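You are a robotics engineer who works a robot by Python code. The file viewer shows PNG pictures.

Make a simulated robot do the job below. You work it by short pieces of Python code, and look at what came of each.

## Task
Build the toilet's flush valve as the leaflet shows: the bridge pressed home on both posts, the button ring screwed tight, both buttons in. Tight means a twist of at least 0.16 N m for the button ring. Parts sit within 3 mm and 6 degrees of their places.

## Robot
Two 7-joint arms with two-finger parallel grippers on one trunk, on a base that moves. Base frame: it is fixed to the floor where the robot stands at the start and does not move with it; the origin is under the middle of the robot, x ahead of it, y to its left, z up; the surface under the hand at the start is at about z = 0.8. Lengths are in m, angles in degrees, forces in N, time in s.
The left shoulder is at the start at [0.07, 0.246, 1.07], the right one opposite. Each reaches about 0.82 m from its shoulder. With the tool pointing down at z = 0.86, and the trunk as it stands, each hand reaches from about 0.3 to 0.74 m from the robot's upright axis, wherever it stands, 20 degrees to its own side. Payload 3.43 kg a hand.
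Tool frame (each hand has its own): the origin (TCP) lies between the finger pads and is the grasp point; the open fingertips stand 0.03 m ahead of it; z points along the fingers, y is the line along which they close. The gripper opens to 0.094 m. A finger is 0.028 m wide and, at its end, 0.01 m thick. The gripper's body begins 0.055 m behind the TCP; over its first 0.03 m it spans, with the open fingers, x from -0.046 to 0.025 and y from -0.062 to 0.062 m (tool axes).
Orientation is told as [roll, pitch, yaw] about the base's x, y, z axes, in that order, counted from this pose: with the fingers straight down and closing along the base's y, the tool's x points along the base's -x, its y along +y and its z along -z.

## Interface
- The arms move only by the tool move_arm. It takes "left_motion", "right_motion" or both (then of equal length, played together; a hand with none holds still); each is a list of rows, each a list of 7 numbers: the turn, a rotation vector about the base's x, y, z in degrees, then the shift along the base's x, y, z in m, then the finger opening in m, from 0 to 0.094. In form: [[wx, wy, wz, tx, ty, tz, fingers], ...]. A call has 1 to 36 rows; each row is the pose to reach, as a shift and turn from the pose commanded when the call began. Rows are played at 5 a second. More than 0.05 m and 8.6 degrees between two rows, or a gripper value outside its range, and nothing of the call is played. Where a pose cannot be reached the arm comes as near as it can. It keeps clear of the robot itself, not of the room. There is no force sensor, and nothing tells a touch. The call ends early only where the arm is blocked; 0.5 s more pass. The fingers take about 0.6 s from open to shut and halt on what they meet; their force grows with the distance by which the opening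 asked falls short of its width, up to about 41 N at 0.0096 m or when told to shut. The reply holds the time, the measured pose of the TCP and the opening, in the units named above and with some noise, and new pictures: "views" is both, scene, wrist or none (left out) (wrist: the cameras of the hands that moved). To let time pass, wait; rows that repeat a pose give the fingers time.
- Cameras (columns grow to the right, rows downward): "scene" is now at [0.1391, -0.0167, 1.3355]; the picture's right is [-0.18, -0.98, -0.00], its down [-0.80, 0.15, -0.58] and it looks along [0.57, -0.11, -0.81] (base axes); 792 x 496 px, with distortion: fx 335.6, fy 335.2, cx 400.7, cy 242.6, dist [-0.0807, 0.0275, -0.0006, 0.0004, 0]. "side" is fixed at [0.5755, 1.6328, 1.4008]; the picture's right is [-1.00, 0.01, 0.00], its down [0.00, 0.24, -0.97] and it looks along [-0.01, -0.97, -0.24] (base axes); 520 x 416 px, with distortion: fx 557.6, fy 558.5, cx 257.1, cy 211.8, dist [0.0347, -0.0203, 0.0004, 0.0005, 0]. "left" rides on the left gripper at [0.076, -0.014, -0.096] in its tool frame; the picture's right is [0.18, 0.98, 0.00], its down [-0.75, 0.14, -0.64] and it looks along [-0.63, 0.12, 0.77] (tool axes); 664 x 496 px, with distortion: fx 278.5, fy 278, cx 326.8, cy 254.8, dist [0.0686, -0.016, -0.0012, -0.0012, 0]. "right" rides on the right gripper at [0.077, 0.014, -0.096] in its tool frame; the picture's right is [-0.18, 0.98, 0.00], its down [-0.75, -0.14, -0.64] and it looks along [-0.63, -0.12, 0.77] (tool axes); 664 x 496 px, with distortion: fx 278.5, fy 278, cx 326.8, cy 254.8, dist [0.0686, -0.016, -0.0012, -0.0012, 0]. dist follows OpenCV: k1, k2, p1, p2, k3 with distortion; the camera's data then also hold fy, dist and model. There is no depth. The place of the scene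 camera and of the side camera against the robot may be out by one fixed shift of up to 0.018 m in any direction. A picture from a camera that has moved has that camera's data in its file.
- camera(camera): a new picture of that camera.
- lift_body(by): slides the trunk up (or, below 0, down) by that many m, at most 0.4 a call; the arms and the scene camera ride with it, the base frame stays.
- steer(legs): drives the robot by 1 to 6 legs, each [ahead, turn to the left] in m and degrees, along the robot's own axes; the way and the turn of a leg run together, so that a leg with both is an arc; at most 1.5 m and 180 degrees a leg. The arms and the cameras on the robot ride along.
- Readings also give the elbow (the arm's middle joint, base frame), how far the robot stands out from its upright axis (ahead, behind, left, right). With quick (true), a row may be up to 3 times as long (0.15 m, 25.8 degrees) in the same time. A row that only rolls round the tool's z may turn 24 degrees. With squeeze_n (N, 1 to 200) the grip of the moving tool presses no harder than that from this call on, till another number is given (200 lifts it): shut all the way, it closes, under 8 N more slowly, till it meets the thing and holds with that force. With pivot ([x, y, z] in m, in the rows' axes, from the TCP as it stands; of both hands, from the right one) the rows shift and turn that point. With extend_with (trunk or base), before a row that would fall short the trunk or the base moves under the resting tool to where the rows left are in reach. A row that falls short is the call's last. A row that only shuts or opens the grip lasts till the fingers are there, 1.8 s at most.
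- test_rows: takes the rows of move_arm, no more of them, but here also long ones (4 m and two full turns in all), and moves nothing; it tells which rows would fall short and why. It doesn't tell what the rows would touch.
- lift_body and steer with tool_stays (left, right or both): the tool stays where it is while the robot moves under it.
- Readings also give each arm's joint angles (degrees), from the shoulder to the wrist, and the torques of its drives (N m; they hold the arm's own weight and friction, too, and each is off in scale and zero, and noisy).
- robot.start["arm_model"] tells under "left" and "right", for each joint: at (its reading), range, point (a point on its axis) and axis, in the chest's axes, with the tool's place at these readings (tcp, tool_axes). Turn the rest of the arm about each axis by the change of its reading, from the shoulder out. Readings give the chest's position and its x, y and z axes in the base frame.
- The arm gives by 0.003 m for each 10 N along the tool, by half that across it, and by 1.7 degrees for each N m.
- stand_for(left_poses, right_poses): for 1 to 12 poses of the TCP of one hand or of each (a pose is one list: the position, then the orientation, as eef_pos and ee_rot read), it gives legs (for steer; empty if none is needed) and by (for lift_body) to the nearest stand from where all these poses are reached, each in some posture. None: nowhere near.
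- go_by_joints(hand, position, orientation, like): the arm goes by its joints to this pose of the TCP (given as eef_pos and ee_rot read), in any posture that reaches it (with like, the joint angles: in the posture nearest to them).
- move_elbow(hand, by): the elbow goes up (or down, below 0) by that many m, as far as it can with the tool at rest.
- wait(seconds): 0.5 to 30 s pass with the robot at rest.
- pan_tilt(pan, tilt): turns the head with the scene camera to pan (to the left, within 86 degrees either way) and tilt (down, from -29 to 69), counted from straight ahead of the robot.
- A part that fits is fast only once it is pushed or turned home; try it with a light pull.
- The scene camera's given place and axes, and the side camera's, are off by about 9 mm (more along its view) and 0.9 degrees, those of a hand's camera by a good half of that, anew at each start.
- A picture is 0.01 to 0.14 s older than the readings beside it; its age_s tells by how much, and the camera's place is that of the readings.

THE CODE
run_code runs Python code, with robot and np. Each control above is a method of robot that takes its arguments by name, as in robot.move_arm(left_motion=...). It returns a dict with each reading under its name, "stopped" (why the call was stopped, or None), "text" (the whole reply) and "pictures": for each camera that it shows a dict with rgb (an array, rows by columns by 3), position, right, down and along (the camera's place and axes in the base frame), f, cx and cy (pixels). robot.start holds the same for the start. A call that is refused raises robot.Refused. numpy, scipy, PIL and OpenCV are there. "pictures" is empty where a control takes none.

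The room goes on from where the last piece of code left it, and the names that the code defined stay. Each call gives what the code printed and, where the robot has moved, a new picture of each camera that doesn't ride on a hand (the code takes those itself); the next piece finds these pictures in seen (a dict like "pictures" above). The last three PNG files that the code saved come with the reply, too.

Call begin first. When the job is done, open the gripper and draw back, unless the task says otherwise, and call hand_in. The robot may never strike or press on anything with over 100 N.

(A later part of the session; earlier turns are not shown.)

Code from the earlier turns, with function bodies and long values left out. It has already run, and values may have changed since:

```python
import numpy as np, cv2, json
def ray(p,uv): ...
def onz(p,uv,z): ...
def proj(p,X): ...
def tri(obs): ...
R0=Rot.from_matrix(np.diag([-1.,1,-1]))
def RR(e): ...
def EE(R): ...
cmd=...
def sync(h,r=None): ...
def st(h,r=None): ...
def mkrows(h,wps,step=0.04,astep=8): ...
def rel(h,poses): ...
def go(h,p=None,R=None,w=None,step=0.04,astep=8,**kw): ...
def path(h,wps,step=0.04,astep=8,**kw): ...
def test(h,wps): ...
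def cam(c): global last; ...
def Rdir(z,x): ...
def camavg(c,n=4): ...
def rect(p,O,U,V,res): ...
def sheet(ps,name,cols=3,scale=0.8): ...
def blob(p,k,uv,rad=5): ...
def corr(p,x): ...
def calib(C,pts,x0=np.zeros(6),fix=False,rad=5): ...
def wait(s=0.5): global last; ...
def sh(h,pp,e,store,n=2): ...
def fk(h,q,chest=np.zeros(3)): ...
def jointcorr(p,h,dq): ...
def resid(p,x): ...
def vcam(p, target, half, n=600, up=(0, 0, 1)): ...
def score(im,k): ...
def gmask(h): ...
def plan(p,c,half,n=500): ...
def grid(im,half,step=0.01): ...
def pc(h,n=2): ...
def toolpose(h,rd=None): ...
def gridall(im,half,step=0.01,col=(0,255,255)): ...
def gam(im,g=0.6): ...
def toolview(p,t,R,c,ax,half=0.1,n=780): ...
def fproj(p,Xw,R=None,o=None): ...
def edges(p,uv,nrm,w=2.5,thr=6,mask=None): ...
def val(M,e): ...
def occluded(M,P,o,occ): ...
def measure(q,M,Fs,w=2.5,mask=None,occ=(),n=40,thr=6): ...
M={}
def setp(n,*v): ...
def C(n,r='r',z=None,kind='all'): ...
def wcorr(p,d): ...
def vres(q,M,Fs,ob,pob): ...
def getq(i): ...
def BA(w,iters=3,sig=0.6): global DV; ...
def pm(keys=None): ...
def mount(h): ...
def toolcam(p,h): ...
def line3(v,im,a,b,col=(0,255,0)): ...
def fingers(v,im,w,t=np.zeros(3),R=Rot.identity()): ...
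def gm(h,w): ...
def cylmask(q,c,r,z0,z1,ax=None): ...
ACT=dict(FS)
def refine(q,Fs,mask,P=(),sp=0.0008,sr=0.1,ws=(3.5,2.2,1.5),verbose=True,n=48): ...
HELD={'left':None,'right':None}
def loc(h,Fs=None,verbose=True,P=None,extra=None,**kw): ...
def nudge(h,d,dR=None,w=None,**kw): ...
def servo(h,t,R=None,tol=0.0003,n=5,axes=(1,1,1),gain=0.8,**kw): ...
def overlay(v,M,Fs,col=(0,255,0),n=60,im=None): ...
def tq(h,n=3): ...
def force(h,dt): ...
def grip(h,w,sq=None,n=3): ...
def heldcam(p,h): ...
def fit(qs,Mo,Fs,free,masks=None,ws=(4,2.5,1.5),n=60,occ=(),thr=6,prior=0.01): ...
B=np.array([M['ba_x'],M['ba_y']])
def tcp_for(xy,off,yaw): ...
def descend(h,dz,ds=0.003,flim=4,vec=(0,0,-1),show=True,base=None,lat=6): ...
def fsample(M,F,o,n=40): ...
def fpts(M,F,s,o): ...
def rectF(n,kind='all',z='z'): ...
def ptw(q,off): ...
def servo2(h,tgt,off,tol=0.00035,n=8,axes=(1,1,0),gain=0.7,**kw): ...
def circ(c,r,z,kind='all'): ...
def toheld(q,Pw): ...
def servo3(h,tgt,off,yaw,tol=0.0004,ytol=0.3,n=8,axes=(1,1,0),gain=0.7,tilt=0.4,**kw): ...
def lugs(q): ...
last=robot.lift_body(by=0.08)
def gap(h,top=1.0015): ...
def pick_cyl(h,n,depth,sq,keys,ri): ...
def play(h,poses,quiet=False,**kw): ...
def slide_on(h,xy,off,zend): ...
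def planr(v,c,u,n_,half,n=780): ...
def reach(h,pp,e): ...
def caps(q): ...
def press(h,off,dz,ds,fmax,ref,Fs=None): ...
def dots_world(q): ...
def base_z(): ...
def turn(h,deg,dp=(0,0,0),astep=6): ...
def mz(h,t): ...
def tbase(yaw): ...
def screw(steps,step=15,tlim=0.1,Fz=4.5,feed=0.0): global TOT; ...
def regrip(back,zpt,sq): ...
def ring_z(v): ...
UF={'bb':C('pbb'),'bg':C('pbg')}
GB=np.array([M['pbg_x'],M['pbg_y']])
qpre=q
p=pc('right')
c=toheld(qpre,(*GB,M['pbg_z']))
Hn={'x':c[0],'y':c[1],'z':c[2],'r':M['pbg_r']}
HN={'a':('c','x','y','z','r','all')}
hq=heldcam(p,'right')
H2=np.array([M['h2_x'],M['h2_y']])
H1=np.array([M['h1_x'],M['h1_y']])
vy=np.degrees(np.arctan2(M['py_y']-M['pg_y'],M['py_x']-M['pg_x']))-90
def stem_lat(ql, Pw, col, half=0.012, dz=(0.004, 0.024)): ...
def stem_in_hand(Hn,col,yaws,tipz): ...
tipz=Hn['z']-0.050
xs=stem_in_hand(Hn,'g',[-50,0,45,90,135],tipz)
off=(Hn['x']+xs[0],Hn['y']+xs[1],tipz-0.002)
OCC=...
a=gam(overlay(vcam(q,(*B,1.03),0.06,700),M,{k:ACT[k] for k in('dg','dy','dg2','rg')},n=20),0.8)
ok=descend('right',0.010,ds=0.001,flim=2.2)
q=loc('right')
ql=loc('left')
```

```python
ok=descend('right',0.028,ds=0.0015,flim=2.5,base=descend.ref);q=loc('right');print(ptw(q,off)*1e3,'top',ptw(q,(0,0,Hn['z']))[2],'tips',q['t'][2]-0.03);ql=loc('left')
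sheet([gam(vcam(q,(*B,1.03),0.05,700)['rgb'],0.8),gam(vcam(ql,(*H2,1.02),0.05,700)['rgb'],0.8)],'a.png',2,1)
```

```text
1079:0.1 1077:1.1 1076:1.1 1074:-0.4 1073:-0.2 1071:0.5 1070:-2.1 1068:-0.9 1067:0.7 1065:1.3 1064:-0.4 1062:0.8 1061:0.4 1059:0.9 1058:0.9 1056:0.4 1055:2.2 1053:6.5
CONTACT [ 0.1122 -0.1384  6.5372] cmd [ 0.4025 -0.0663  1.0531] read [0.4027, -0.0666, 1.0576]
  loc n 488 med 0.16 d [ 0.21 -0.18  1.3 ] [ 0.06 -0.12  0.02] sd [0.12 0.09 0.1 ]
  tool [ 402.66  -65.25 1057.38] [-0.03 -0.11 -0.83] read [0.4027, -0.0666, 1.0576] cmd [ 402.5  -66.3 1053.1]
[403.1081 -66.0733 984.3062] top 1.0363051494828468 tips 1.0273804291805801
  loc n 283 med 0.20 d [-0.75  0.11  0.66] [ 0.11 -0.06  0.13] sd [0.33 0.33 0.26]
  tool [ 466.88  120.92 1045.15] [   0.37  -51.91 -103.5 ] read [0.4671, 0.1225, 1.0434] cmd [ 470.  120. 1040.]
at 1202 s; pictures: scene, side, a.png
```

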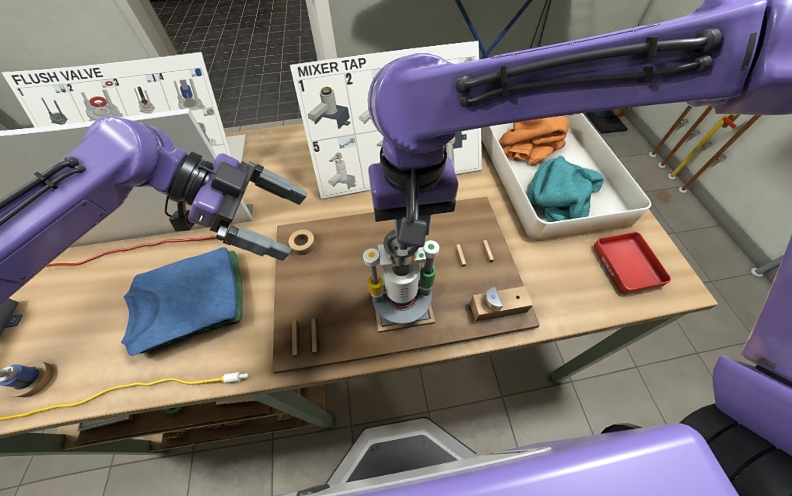

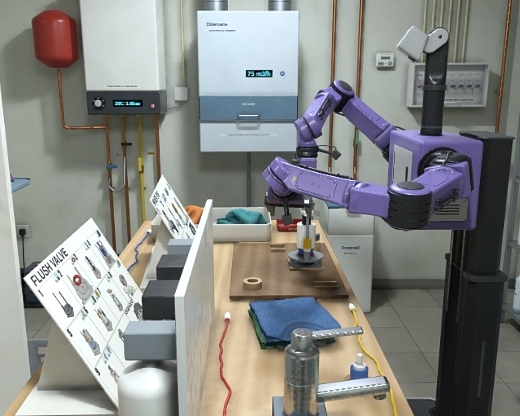

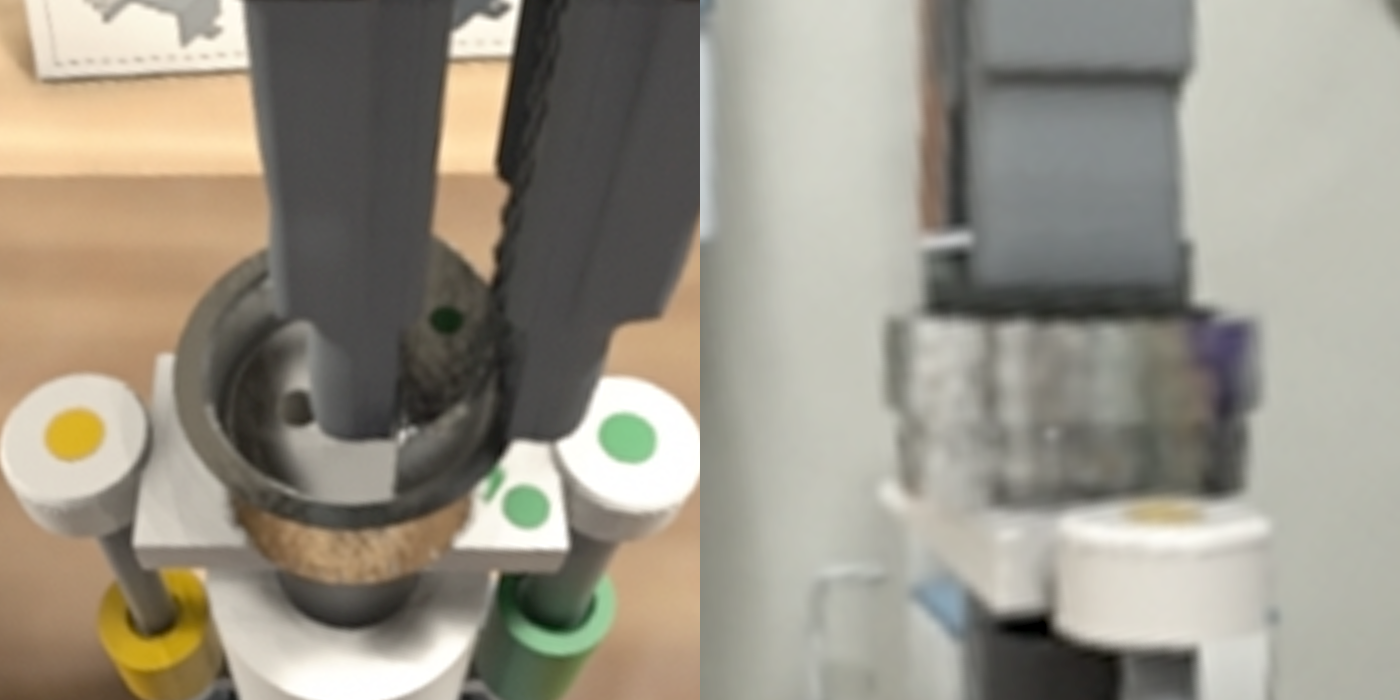

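```python
nudge('right',(0,0,0.0035));wait(0.5);q=loc('right');print('top',ptw(q,(0,0,Hn['z']))[2])
grip('right',0.024,None,4);wait(0.5);nudge('right',(0,0,0.016),step=0.003);HELD['right']=None;wait(0.5);v1=loc('right');ql=loc('left')
nudge('right',(0,0,0.01),step=0.004);go('right',(0.40,-0.055,1.09),(0,0,90),w=0.06,step=0.008);wait(0.5);v2=loc('right');ql=loc('left')
M.update(pbg_x=H2[0],pbg_y=H2[1],pbg_z=1.034)
fit([v1,v2],M,{'bg':C('pbg')},['pbg_x','pbg_y','pbg_z'],[None,None],ws=(5,3,2))
sheet([gam(overlay(vcam(v,(*B,1.025),0.04,520),M,{'bg':C('pbg')},n=12),0.8) for v in (v1,v2)]+[gam(vcam(ql,(*H2,1.02),0.04,520)['rgb'],0.8)],'a.png',3,1)
```

```text
loc n 486 med 0.15 d [-0.58 -0.95  0.07] [-0.03 -0.02  0.01] sd [0.12 0.09 0.1 ]
  tool [ 402.73  -64.57 1057.45] [-0.1  -0.03 -0.86] read [0.4035, -0.0644, 1.0574] cmd [ 402.5  -66.3 1056.6]
top 1.0363752394086003
width 0.0237
  loc n 493 med 0.14 d [-0.16  0.2   1.09] [0.03 0.   0.01] sd [0.12 0.1  0.1 ]
  tool [ 402.48  -65.02 1072.52] [-0.07  0.08 -0.82] read [0.4026, -0.0646, 1.072] cmd [ 402.5  -66.3 1072.6]
  loc n 294 med 0.18 d [-1.52 -0.04  0.62] [ 0.01 -0.1   0.02] sd [0.32 0.32 0.26]
  tool [ 467.78  120.86 1044.9 ] [   0.25  -51.91 -103.43] read [0.4693, 0.1221, 1.0432] cmd [ 470.  120. 1040.]
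right t 1211.3 pos [0.4011, -0.053, 1.0903] rot [0.1, 0.1, 89.9] w 0.0599 err mm [1.1 2.  0.3] stop None
  loc n 312 med 0.14 d [-0.34 -0.98  0.17] [ 0.08 -0.11  0.06] sd [0.14 0.13 0.22]
  tool [ 398.68  -54.42 1090.33] [ 0.    0.04 89.83] read [0.401, -0.0531, 1.0902] cmd [ 400.  -55. 1090.]
  loc n 293 med 0.19 d [-1.48 -0.13  0.37] [-0.   -0.09  0.02] sd [0.33 0.32 0.26]
  tool [ 467.82  120.77 1044.68] [   0.24  -51.92 -103.41] read [0.4693, 0.1221, 1.0431] cmd [ 470.  120. 1040.]
  fit n 120 med 0.19 {'pbg_x': '403.01(0.11)', 'pbg_y': '-65.68(0.07)', 'pbg_z': '1036.45(0.19)'}
at 1212 s; pictures: scene, side, a.png
```

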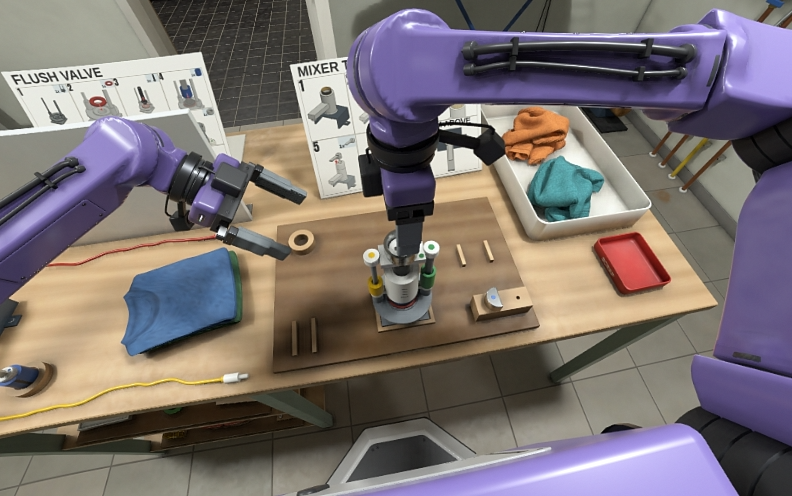

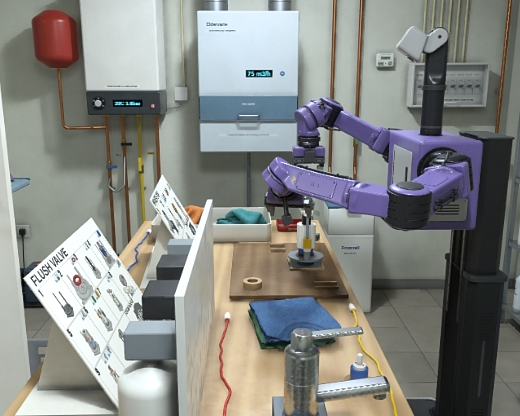

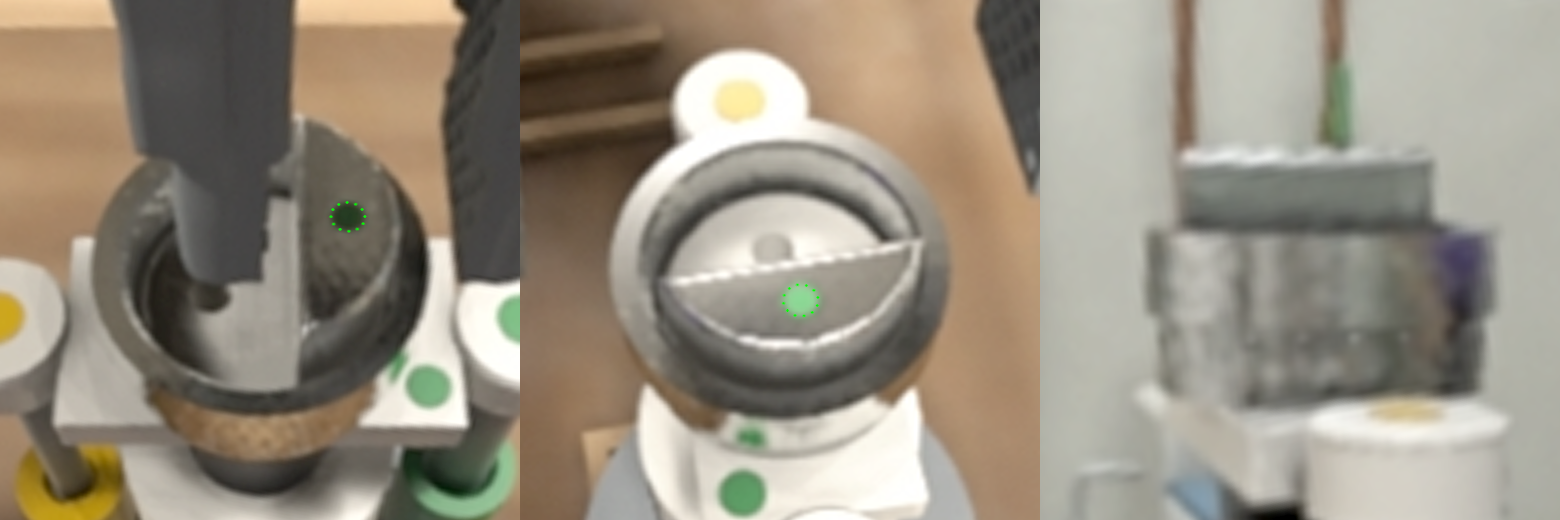

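```python
BB=np.array([M['pbb_x'],M['pbb_y']]);GP=BB+(0,0.002)
go('right',(0.37,-0.20,1.09),(0,0,90),w=0.054,step=0.02);go('right',(*GP,0.97),step=0.012);go('right',(*GP,0.915),step=0.005)
q=servo3('right',(*GP,M['pbb_z']+0.005),(0,-0.0011,-0.03),90,tol=0.0006,axes=(1,1,1),n=5,tilt=0.3)
nudge('right',(0,0,-0.0135),step=0.003)
q=servo3('right',(*GP,M['pbb_z']-0.0085),(0,-0.0011,-0.03),90,tol=0.0005,axes=(1,1,1),n=6,tilt=0.3);qpre=q
ACT.pop('bb');zt=qpre['t'][2]
grip('right',0.0,22,6);wait(0.5);qg=loc('right')
ok=descend('right',0.045,ds=0.005,vec=(0,0,1),flim=5);assert ok
nudge('right',(0,0,0.03),step=0.01);wait(0.5);p=pc('right');print(last['right_width'])
c=toheld(qpre,(*BB,M['pbb_z']));print(c*1e3)
Hu={'x':c[0],'y':c[1],'z':c[2],'r':M['pbb_r']}
hq=heldcam(p,'right');fit(hq,Hu,HN,['x','y'],None)
HELD['right']=cylmask(hq,(Hu['x']-0.008,Hu['y']),0.022,Hu['z']-0.023,Hu['z']+0.001)
sheet([gridall(plan(heldcam(v,'right'),(Hu['x'],Hu['y'],Hu['z']),0.03,700),0.03,0.005) for v in (qpre,p)],'a.png',2,1)
```

```text
right t 1214.1 pos [0.3689, -0.1987, 1.0922] rot [0.1, 0.0, 89.9] w 0.055 err mm [-1.1  1.3  2.2] stop None
right t 1216.8 pos [0.3556, -0.2083, 0.9696] rot [0.0, 0.1, 89.9] w 0.055 err mm [-2.   0.8 -0.4] stop None
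right t 1219.4 pos [0.3579, -0.2071, 0.9163] rot [0.1, 0.1, 89.9] w 0.055 err mm [0.3 2.  1.3] stop None
  servo [-0.23 -2.08 -4.31][ 0.04 -0.09  0.12] [ 1.15 -0.51 -2.1 ][ 0.11 -0.05  0.17] [ 0.18  0.7  -0.96][ 0.12 -0.05  0.16] [-0.09  0.68  0.87][ 0.09 -0.04  0.16] [-0.38 -0.36  1.  ][ 0.15 -0.03  0.18] [ 0.51 -0.42  0.04][ 0.09 -0.04  0.14] pt [ 357.07 -208.64  881.39] rot [ 0.04  0.09 89.86]
  servo [ 0.39 -0.52  0.19][ 0.14 -0.05  0.19] [0.21 0.25 0.23][ 0.13 -0.09  0.16] pt [ 357.38 -209.31  867.71] rot [ 0.09  0.13 89.84]
width 0.0389
  loc n 160 med 0.14 d [0.09 0.75 0.21] [-0.01  0.03  0.03] sd [0.25 0.29 0.24]
  tool [ 356.67 -209.22  897.53] [ 0.13  0.12 89.86] read [0.3582, -0.2091, 0.8979] cmd [ 358.3 -210.5  897.8]
908:0.5 913:0.2 918:0.7 923:0.7 928:0.1 933:-0.1 938:-1.0 943:-0.0
0.0389
[ -1.773   -1.2968 -21.2733]
  fit n 60 med 0.05 {'x': '-1.52(0.09)', 'y': '-1.11(0.07)'}
at 1242 s; pictures: scene, side, a.png
```

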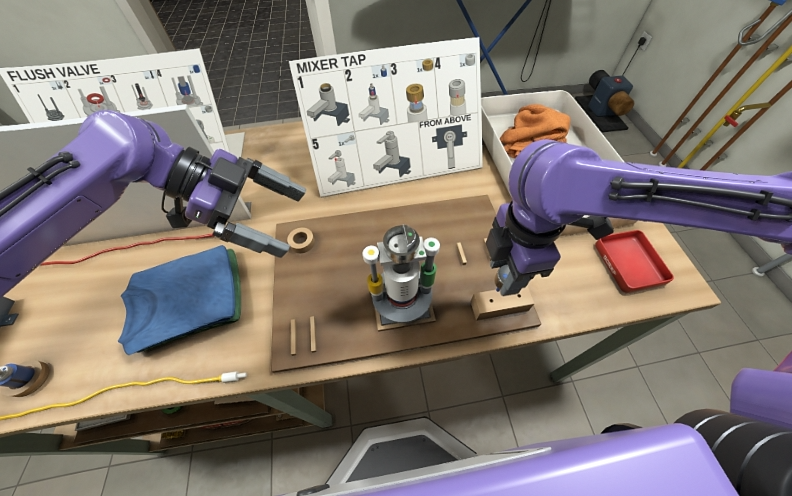

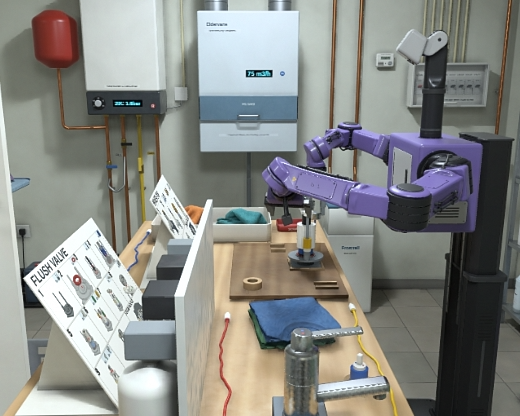

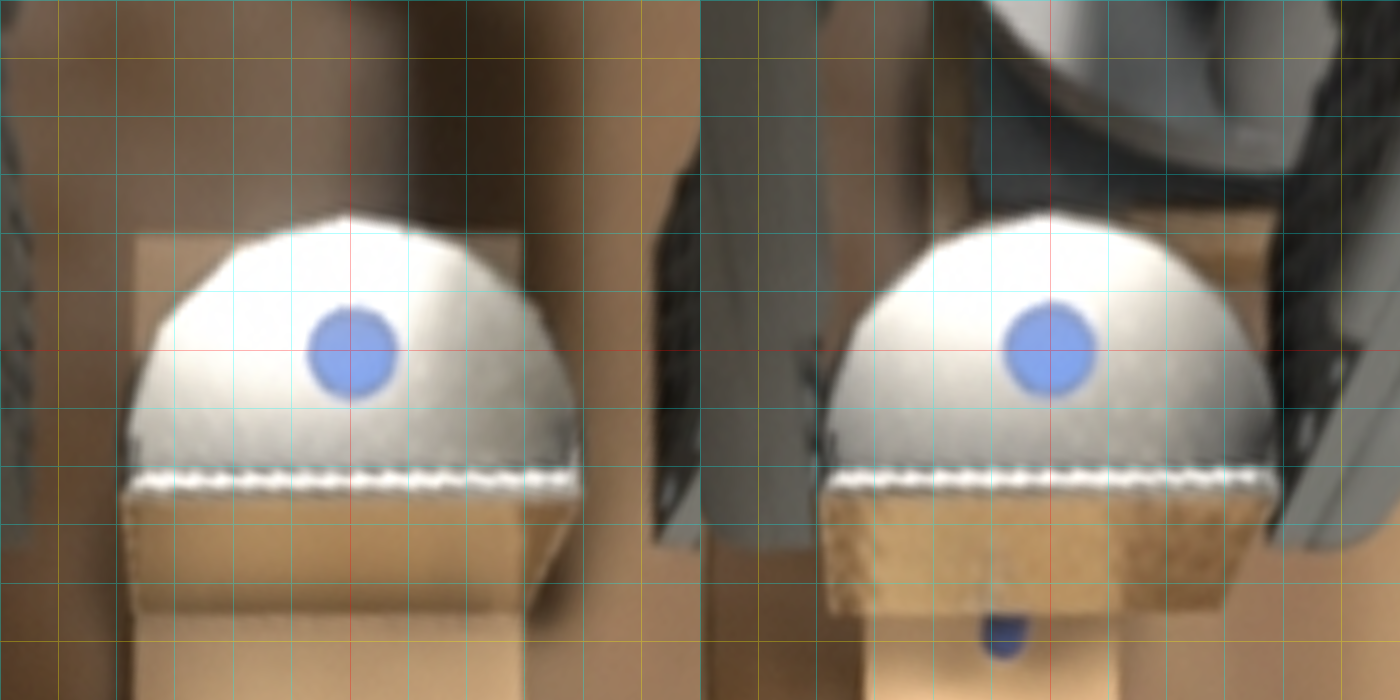

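```python
go('right',(0.37,-0.20,1.135),step=0.02);go('right',(*H1,1.135),step=0.012);go('right',(*H1,1.122),step=0.004)
tipz=Hu['z']-0.050
xs=stem_in_hand(Hu,'b',[135,90,45,0,-45],tipz)
go('right',None,(0,0,90+vy));wait(0.5);q=loc('right');hq=heldcam(q,'right');fit(hq,dict(Hu),HN,['x','y'],None)
```

```text
right t 1244.4 pos [0.3703, -0.1979, 1.1349] rot [0.1, 0.2, 89.8] w 0.0389 err mm [ 0.3  2.1 -0.1] stop None
right t 1247.7 pos [0.4026, -0.0438, 1.1349] rot [0.0, 0.2, 89.8] w 0.0389 err mm [-0.1  1.2 -0.1] stop None
right t 1248.9 pos [0.4013, -0.0433, 1.1232] rot [0.1, 0.2, 89.8] w 0.0389 err mm [-1.4  1.7  1.2] stop None
  fit n 30 med 0.12 {'c': '-0.13(0.17)'}
135 lat 0.50 slope 0.37 deg n 20 ringbias -0.13 [ 0.87  0.5  -0.  ]
  fit n 30 med 0.10 {'c': '-0.09(0.17)'}
90 lat 0.50 slope -0.27 deg n 20 ringbias -0.09 [0.27 0.96 0.  ]
  fit n 30 med 0.12 {'c': '-0.12(0.17)'}
45 lat 0.35 slope -0.95 deg n 20 ringbias -0.12 [-0.5   0.87  0.  ]
  fit n 30 med 0.14 {'c': '-0.21(0.17)'}
0 lat 0.15 slope -1.34 deg n 20 ringbias -0.21 [-0.96  0.26 -0.  ]
  fit n 30 med 0.20 {'c': '-0.26(0.20)'}
-45 lat 0.23 slope -0.86 deg n 20 ringbias -0.26 [-0.87 -0.49  0.  ]
dx,dy,bias [ 0.1411 -0.0468  0.563 ] res [ 0.0262 -0.0294 -0.0184  0.0553 -0.0338]
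right t 1264.2 pos [0.4027, -0.0441, 1.1233] rot [0.0, -0.2, 89.0] w 0.0389 err mm [-0.   0.9  1.3] stop None
  loc n 186 med 0.15 d [-0.14  0.25  0.26] [ 0.02 -0.06 -0.05] sd [0.17 0.22 0.38]
  tool [ 400.75  -44.27 1123.24] [-0.03 -0.26 89.02] read [0.4028, -0.0442, 1.1232] cmd [ 402.7  -45.  1122. ]
  fit n 60 med 0.07 {'x': '-1.57(0.09)', 'y': '-1.12(0.08)'}
at 1265 s; pictures: scene, side, a.png
```

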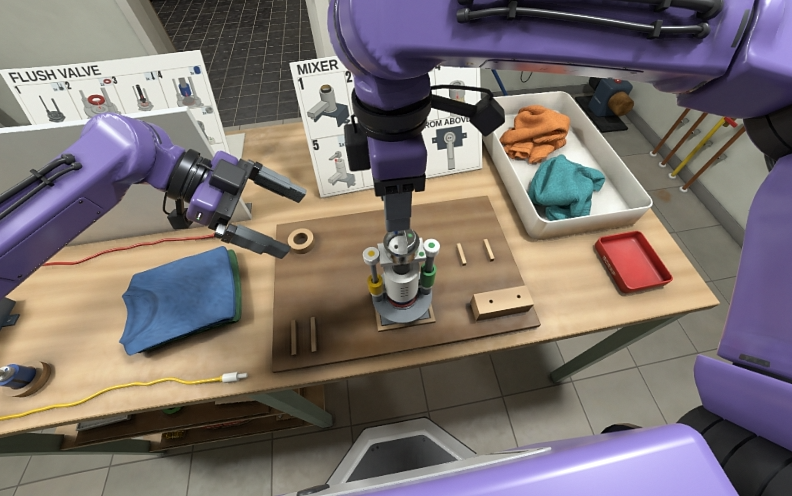

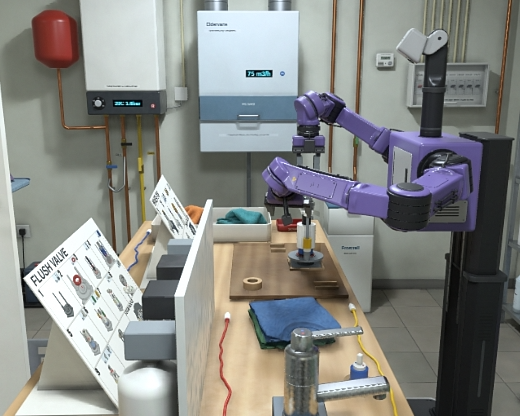

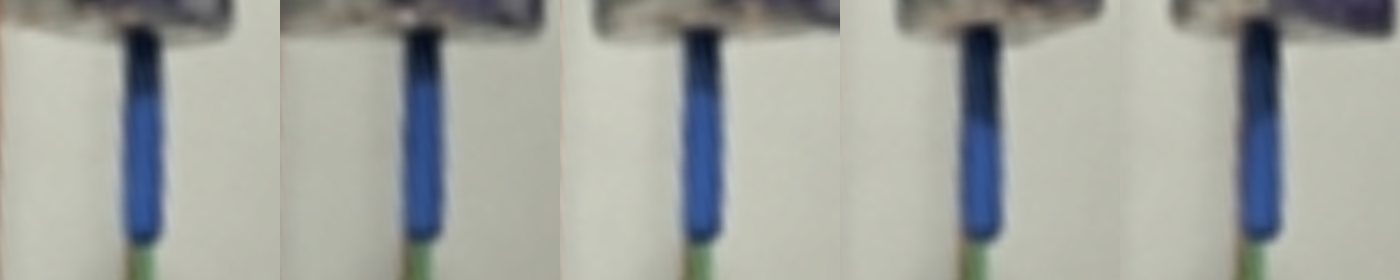

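```python
off=(Hu['x']+xs[0],Hu['y']+xs[1],tipz-0.002);YW=90+vy
VF={k:ACT[k] for k in('dg','dy','dg2','rg')}
q=servo2('right',(*H1,0),off,tol=0.0005,n=3)
nudge('right',(0,0,-0.028),step=0.003)
q=servo3('right',(*H1,1.017),off,YW,axes=(1,1,1),tol=0.0005,n=3,tilt=0.35)
q=servo2('right',(*H1,1.017),off,tol=0.00025,n=10);q=loc('right');qv=loc('right',Fs=VF);print((ptw(qv,off)[:2]-H1)*1e3)
a=gam(overlay(vcam(q,(*B,1.03),0.06,700),M,VF,n=20),0.8)
ok=descend('right',0.009,ds=0.001,flim=2.2);q=loc('right');print(ptw(q,off)*1e3);ql=loc('left')
sheet([a,gam(vcam(ql,(*H1,1.04),0.05,700)['rgb'],0.8)],'a.png',2,1)
```

```text
servo [ 0.79  0.3  -0.  ] [ 0.42  0.15 -0.  ] pt [ 402.29  -45.18 1049.35] rot [-0.02 -0.25 88.91]
  servo [ 1.4   0.31 -3.8 ][-0.25  0.04  0.26] [ 0.03 -0.56 -0.71][-0.26  0.02  0.25] [ 0.1   0.34 -0.5 ][-0.26  0.05  0.22] [-0.13  0.28 -0.29][-0.26  0.04  0.23] pt [ 402.84  -45.32 1017.29] rot [-0.04 -0.26 88.94]
  servo [-0.28  0.22 -0.  ] [-0.45  0.13  0.  ] [ 0.38 -0.2   0.  ] [ 0.38 -0.21  0.  ] [-0.97 -1.05 -0.  ] [ 0.03 -0.38 -0.  ] [ 0.1   0.63 -0.  ] [ 0.65  0.27 -0.  ] [ 0.66  0.26 -0.  ] [-0.64 -0.63 -0.  ] [ 0.39  0.14 -0.  ] pt [ 402.32  -45.18 1017.43] rot [-0.03 -0.25 88.94]
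  loc n 189 med 0.16 d [-0.94 -1.15 -0.23] [ 0.   -0.02 -0.01] sd [0.14 0.18 0.33]
  tool [ 401.15  -44.12 1090.73] [-0.03 -0.25 88.94] read [0.4037, -0.0441, 1.0908] cmd [ 404.2  -45.4 1090.5]
  loc n 121 med 0.17 d [-0.75 -0.87 -0.31] [-0.08  0.03  0.01] sd [0.3  0.31 0.55]
  tool [ 401.21  -43.98 1090.51] [ 0.02 -0.17 88.96] read [0.4037, -0.0441, 1.0908] cmd [ 404.2  -45.4 1090.5]
[-0.3891 -0.1234]
1088:0.4 1087:-0.2 1086:0.5 1085:0.9 1084:-0.7 1083:-0.8 1082:-0.5 1081:0.9
  loc n 189 med 0.17 d [-0.4   0.63  0.08] [0.08 0.   0.04] sd [0.13 0.17 0.31]
  tool [ 401.36  -43.94 1082.47] [ 0.01 -0.27 88.84] read [0.4037, -0.0433, 1.0815] cmd [ 404.2  -45.4 1081.5]
[ 402.4846  -44.9956 1009.1889]
  loc n 290 med 0.20 d [-1.55 -0.08  0.6 ] [ 0.   -0.09  0.03] sd [0.33 0.33 0.26]
  tool [ 467.77  120.92 1044.79] [   0.24  -51.92 -103.41] read [0.4693, 0.1222, 1.0431] cmd [ 470.  120. 1040.]
at 1287 s; pictures: scene, side, a.png
```

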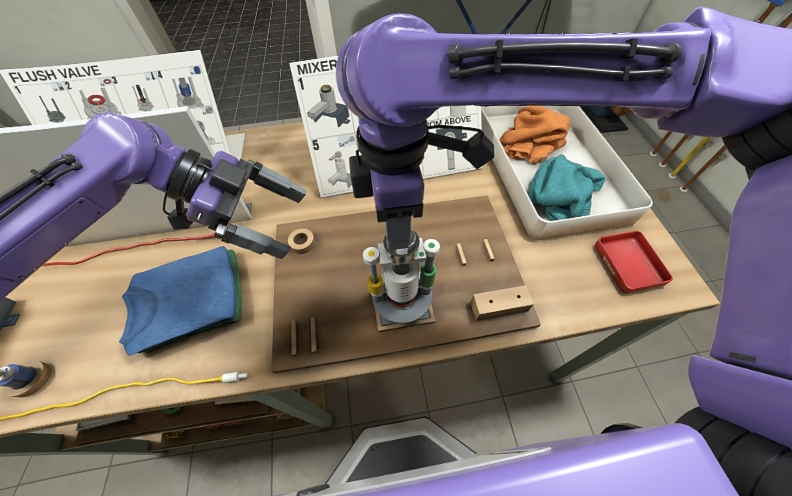

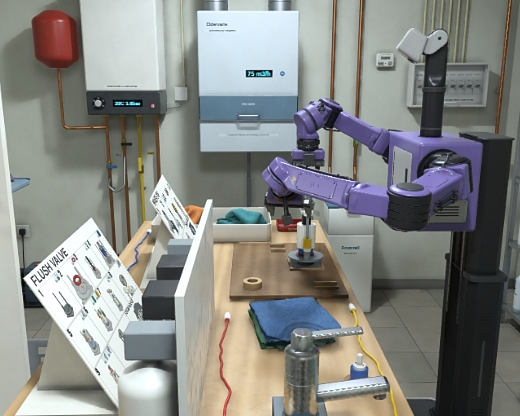

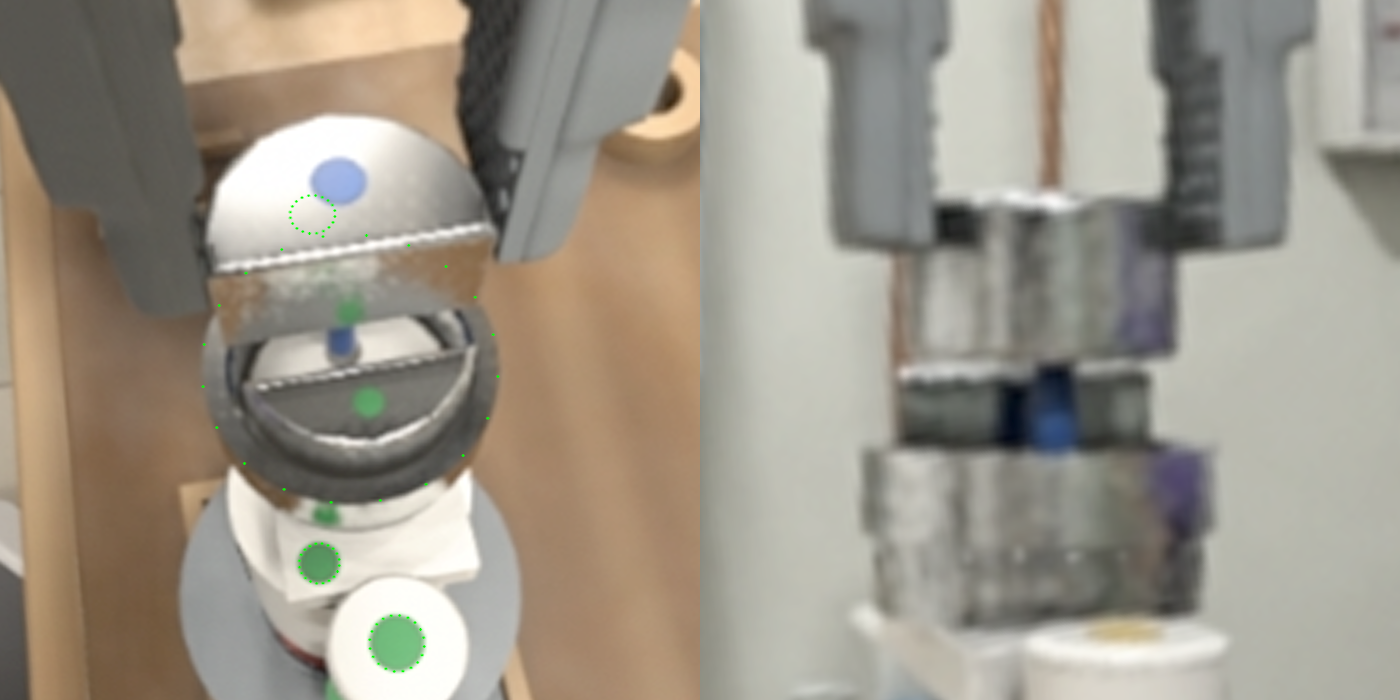

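```python
ok=descend('right',0.030,ds=0.0015,flim=2.5,base=descend.ref);q=loc('right');print(ptw(q,off)*1e3,'top',ptw(q,(0,0,Hu['z']))[2],'tips',q['t'][2]-0.03);ql=loc('left')
sheet([gam(vcam(q,(*B,1.03),0.05,700)['rgb'],0.8),gam(vcam(ql,(*H1,1.02),0.05,700)['rgb'],0.8)],'a.png',2,1)
```

```text
1080:0.6 1078:0.7 1077:0.6 1075:0.3 1074:0.4 1072:-0.7 1071:-1.9 1069:-0.5 1068:0.3 1066:0.6 1065:1.1 1063:0.3 1062:-0.2 1060:-2.0 1059:-0.2 1057:0.1 1056:5.6
CONTACT [ 0.5237 -1.5894  5.5716] cmd [ 0.4042 -0.0454  1.056 ] read [0.4042, -0.0442, 1.0582]
  loc n 176 med 0.21 d [-0.76 -0.36 -0.32] [ 0.02 -0.03 -0.02] sd [0.12 0.15 0.31]
  tool [ 402.24  -44.25 1057.69] [-0.1  -0.13 88.87] read [0.4042, -0.0442, 1.0582] cmd [ 404.2  -45.4 1056. ]
[403.497  -45.4936 984.4153] top 1.0364162004055912 tips 1.027689422674523
  loc n 291 med 0.20 d [-1.59 -0.13  0.65] [ 0.02 -0.1   0.04] sd [0.34 0.34 0.26]
  tool [ 467.23  120.48 1045.07] [   0.29  -51.88 -103.44] read [0.4688, 0.1218, 1.0434] cmd [ 470.  120. 1040.]
at 1298 s; pictures: scene, side, a.png
```

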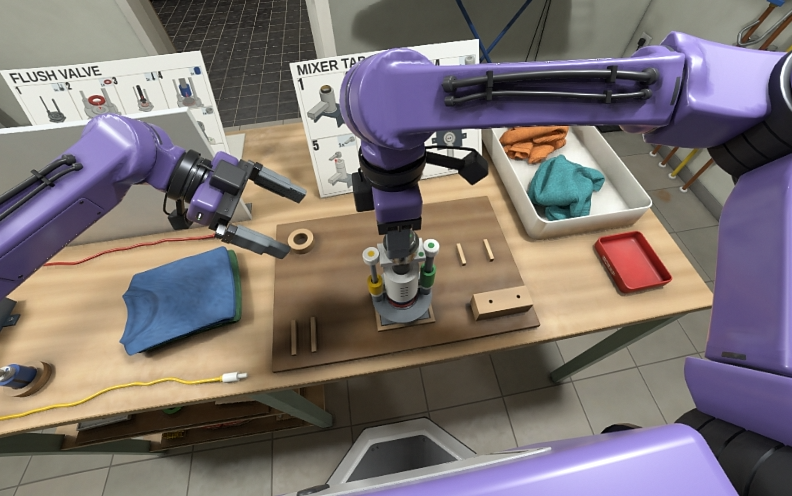

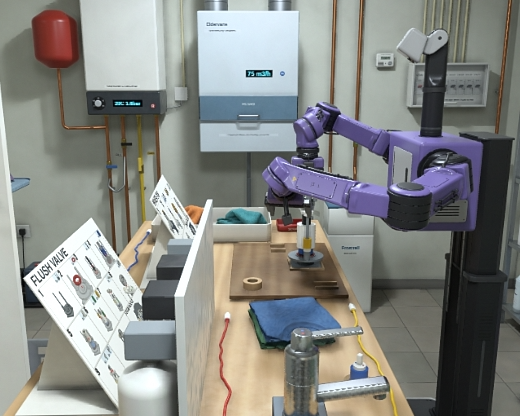

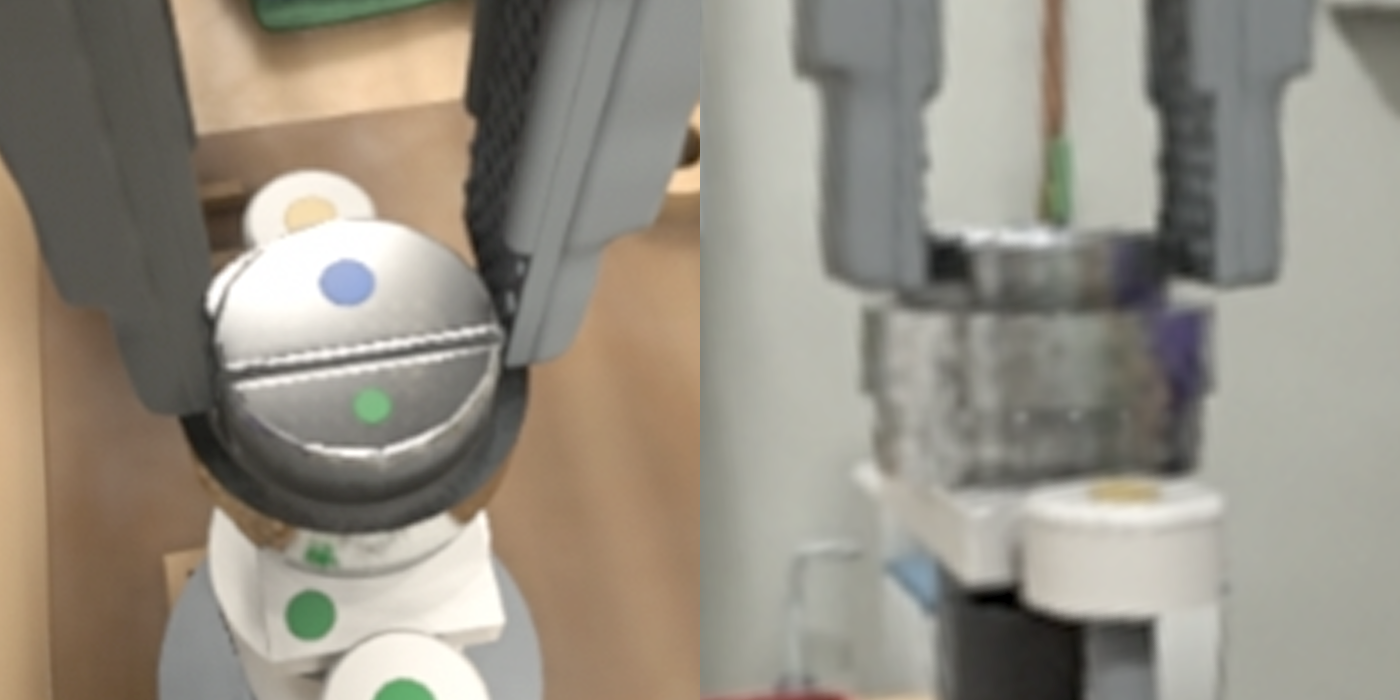

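```python
ref=descend.ref
def btn_top(q):
    H=fit(heldcam(q,'right'),dict(Hu),HN,['y','z'],None);return ptw(q,(H['x'],H['y'],H['z']))[2]*1e3
for dz in (-0.001,-0.0015,0.0035,0.001,0.001,0.001):
    nudge('right',(0,0,dz),step=0.002);t=tq('right',2);F=force('right',t-ref);q=loc('right',verbose=False,Fs={k:v for k,v in ACT.items() if k!='rg'})
    print('cmd %.1f'%(cmd['right']['p'][2]*1e3),'tool z %.2f'%(q['t'][2]*1e3),'F',np.round(F,1),'top %.2f'%btn_top(q))
    if F[2]<-2.8: break
```

```text
fit n 60 med 0.09 {'y': '-1.15(0.08)', 'z': '-21.33(0.12)'}
cmd 1055.0 tool z 1057.73 F [ 0.7 -1.5  5.3] top 1036.40
  fit n 60 med 0.07 {'y': '-1.13(0.08)', 'z': '-21.29(0.12)'}
cmd 1053.5 tool z 1057.71 F [ 1.3 -0.3 10.9] top 1036.41
  fit n 60 med 0.12 {'y': '-1.16(0.09)', 'z': '-21.34(0.13)'}
cmd 1057.0 tool z 1057.74 F [ 1.   0.1 -0.4] top 1036.39
  fit n 60 med 0.10 {'y': '-1.16(0.08)', 'z': '-21.33(0.13)'}
cmd 1058.0 tool z 1057.69 F [ 0.8 -0.   0. ] top 1036.35
  fit n 60 med 0.15 {'y': '-1.17(0.09)', 'z': '-21.37(0.13)'}
cmd 1059.0 tool z 1059.20 F [ 0.6  0.  -1.5] top 1037.82
  fit n 60 med 0.09 {'y': '-1.14(0.08)', 'z': '-21.31(0.13)'}
cmd 1060.0 tool z 1059.82 F [ 0.6  0.  -1.2] top 1038.50
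at 1307 s; pictures: scene, side
```

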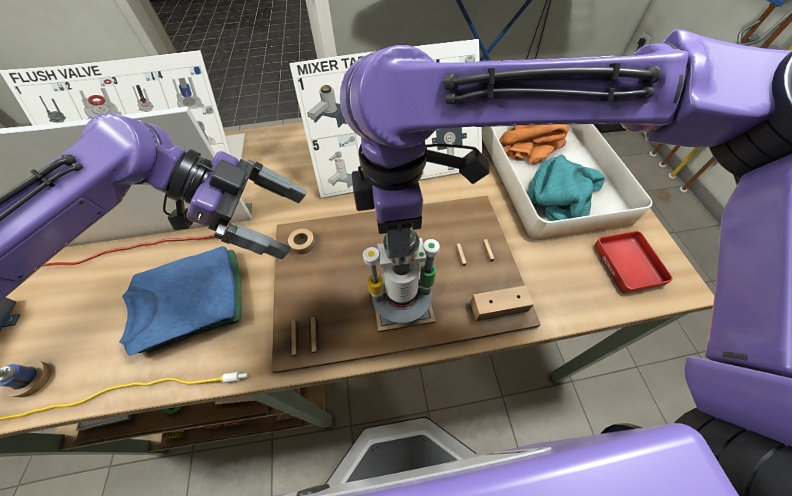

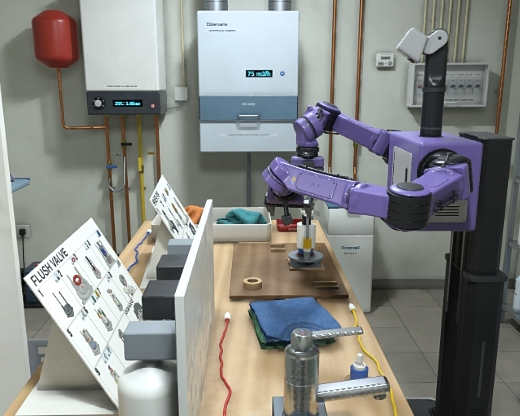

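```python
grip('right',0.0,38,3)
for dz in (-0.004,-0.003,-0.002,-0.0015,0.0075,0.001,0.001,0.001):
    nudge('right',(0,0,dz),step=0.002);t=tq('right',2);F=force('right',t-ref);q=loc('right',verbose=False,Fs={k:v for k,v in ACT.items() if k!='rg'})
    print('cmd %.1f'%(cmd['right']['p'][2]*1e3),'tool z %.2f'%(q['t'][2]*1e3),'F',np.round(F,1),'top %.2f'%btn_top(q))
    if F[2]<-2.8: break
```

```text
width 0.039
  fit n 60 med 0.07 {'y': '-1.14(0.08)', 'z': '-21.32(0.12)'}
cmd 1056.0 tool z 1057.40 F [0.4 1.5 6. ] top 1036.07
  fit n 60 med 0.13 {'y': '-1.16(0.09)', 'z': '-21.36(0.13)'}
cmd 1053.0 tool z 1057.53 F [ 0.8 -0.1 14.6] top 1036.17
  fit n 60 med 0.15 {'y': '-1.18(0.09)', 'z': '-21.38(0.14)'}
cmd 1051.0 tool z 1057.58 F [ 1.3  1.4 19.6] top 1036.20
  fit n 60 med 0.09 {'y': '-1.18(0.08)', 'z': '-21.34(0.12)'}
cmd 1049.5 tool z 1057.42 F [ 1.3 -0.5 25.1] top 1036.08
  fit n 60 med 0.07 {'y': '-1.16(0.07)', 'z': '-21.26(0.12)'}
cmd 1057.0 tool z 1057.97 F [ 0.9 -0.1 -0.4] top 1036.70
  fit n 60 med 0.06 {'y': '-1.14(0.07)', 'z': '-21.23(0.12)'}
cmd 1058.0 tool z 1058.75 F [ 0.7  0.1 -0.8] top 1037.51
  fit n 60 med 0.08 {'y': '-1.16(0.08)', 'z': '-21.27(0.12)'}
cmd 1059.0 tool z 1059.50 F [ 0.9  0.2 -1.2] top 1038.22
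  fit n 60 med 0.07 {'y': '-1.15(0.07)', 'z': '-21.25(0.12)'}
cmd 1060.0 tool z 1060.23 F [ 1.1  0.1 -0.4] top 1038.97
at 1321 s; pictures: scene, side
```

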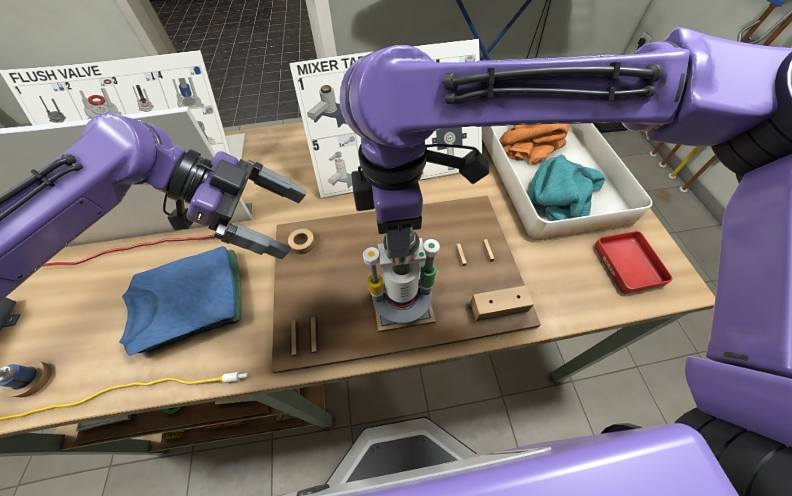

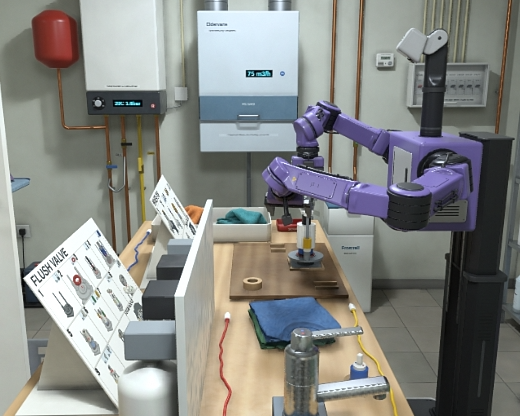

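```python
nudge('right',(0,0,-0.0035),step=0.001);grip('right',0.052,None,4);HELD['right']=None;wait(0.5)
nudge('right',(0,0,0.02),step=0.003);nudge('right',(0,0,0.025),step=0.008);grip('right',0.094,None,3);wait(0.5);v1=loc('right');ql=loc('left')
go('right',(0.45,-0.055,1.11),(0,0,0),step=0.01);wait(0.5);v2=loc('right')
go('right',(0.405,-0.055,1.11),(0,0,0),step=0.01);wait(0.5);v3=loc('right')
M.update(pbb_x=H1[0],pbb_y=H1[1],pbb_z=1.036)
fit([v1,v2,v3],M,UF,['pbb_x','pbb_y','pbb_z','pbg_x','pbg_y','pbg_z'])
fit([v1,v2,v3],M,VF,[k+'_'+a for k in('pg','py','pg2','ri') for a in 'xyz'],occ=[('ri_x','ri_y',1.002,1.037,0.021)])
sheet([gridall(plan(v2,(*B,1.036),0.045,700),0.045,0.005),gam(vcam(ql,(*B,0.94),0.125,700)['rgb'],0.85)],'a.png',2,1)
```

```text
width 0.0517
width 0.0942
  loc n 385 med 0.13 d [-1.3   0.72  0.96] [ 0.03 -0.02  0.06] sd [0.13 0.12 0.21]
  tool [ 401.21  -44.69 1101.98] [-0.03 -0.29 88.92] read [0.4035, -0.0435, 1.1005] cmd [ 404.2  -45.4 1101.5]
  loc n 289 med 0.20 d [-1.48 -0.12  0.49] [-0.01 -0.09  0.02] sd [0.33 0.33 0.27]
  tool [ 467.8   120.88 1044.72] [   0.25  -51.93 -103.43] read [0.4691, 0.1221, 1.0431] cmd [ 470.  120. 1040.]
right t 1331.2 pos [0.4491, -0.053, 1.1096] rot [0.0, -0.1, 0.0] w 0.0942 err mm [-0.9  2.  -0.4] stop None
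  loc n 355 med 0.13 d [-0.33 -0.01 -0.03] [0.05 0.03 0.13] sd [0.12 0.11 0.17]
  tool [ 450.43  -53.24 1110.24] [-0.02 -0.03 -0.29] read [0.4492, -0.0528, 1.1096] cmd [ 450.  -55. 1110.]
right t 1333.2 pos [0.405, -0.054, 1.1101] rot [0.0, -0.2, -0.3] w 0.0942 err mm [0.  1.  0.1] stop None
  loc n 468 med 0.12 d [0.16 0.95 0.02] [-0.06 -0.04  0.04] sd [0.14 0.12 0.13]
  tool [ 405.22  -54.42 1110.85] [-0.02 -0.08 -0.26] read [0.405, -0.0541, 1.11] cmd [ 405.  -55. 1110.]
  fit n 360 med 0.14 {'pbb_x': '403.25(0.08)', 'pbb_y': '-45.64(0.06)', 'pbb_z': '1036.63(0.23)', 'pbg_x': '402.88(0.07)', 'pbg_y': '-66.10(0.06)', 'pbg_z': '1036.46(0.18)'}
  fit n 705 med 0.12 {'pg_x': '401.93(0.06)', 'pg_y': '-98.24(0.05)', 'pg_z': '1004.34(0.21)', 'py_x': '403.22(0.08)', 'py_y': '-7.88(0.09)', 'py_z': '1004.28(0.25)', 'pg2_x': '391.02(0.08)', 'pg2_y': '-81.09(0.07)', 'pg2_z': '1001.79(0.29)', 'ri_x': '402.38(0.07)', 'ri_y': '-53.12(0.07)', 'ri_z': '1026.15(0.25)'}
at 1334 s; pictures: scene, side, a.png
```

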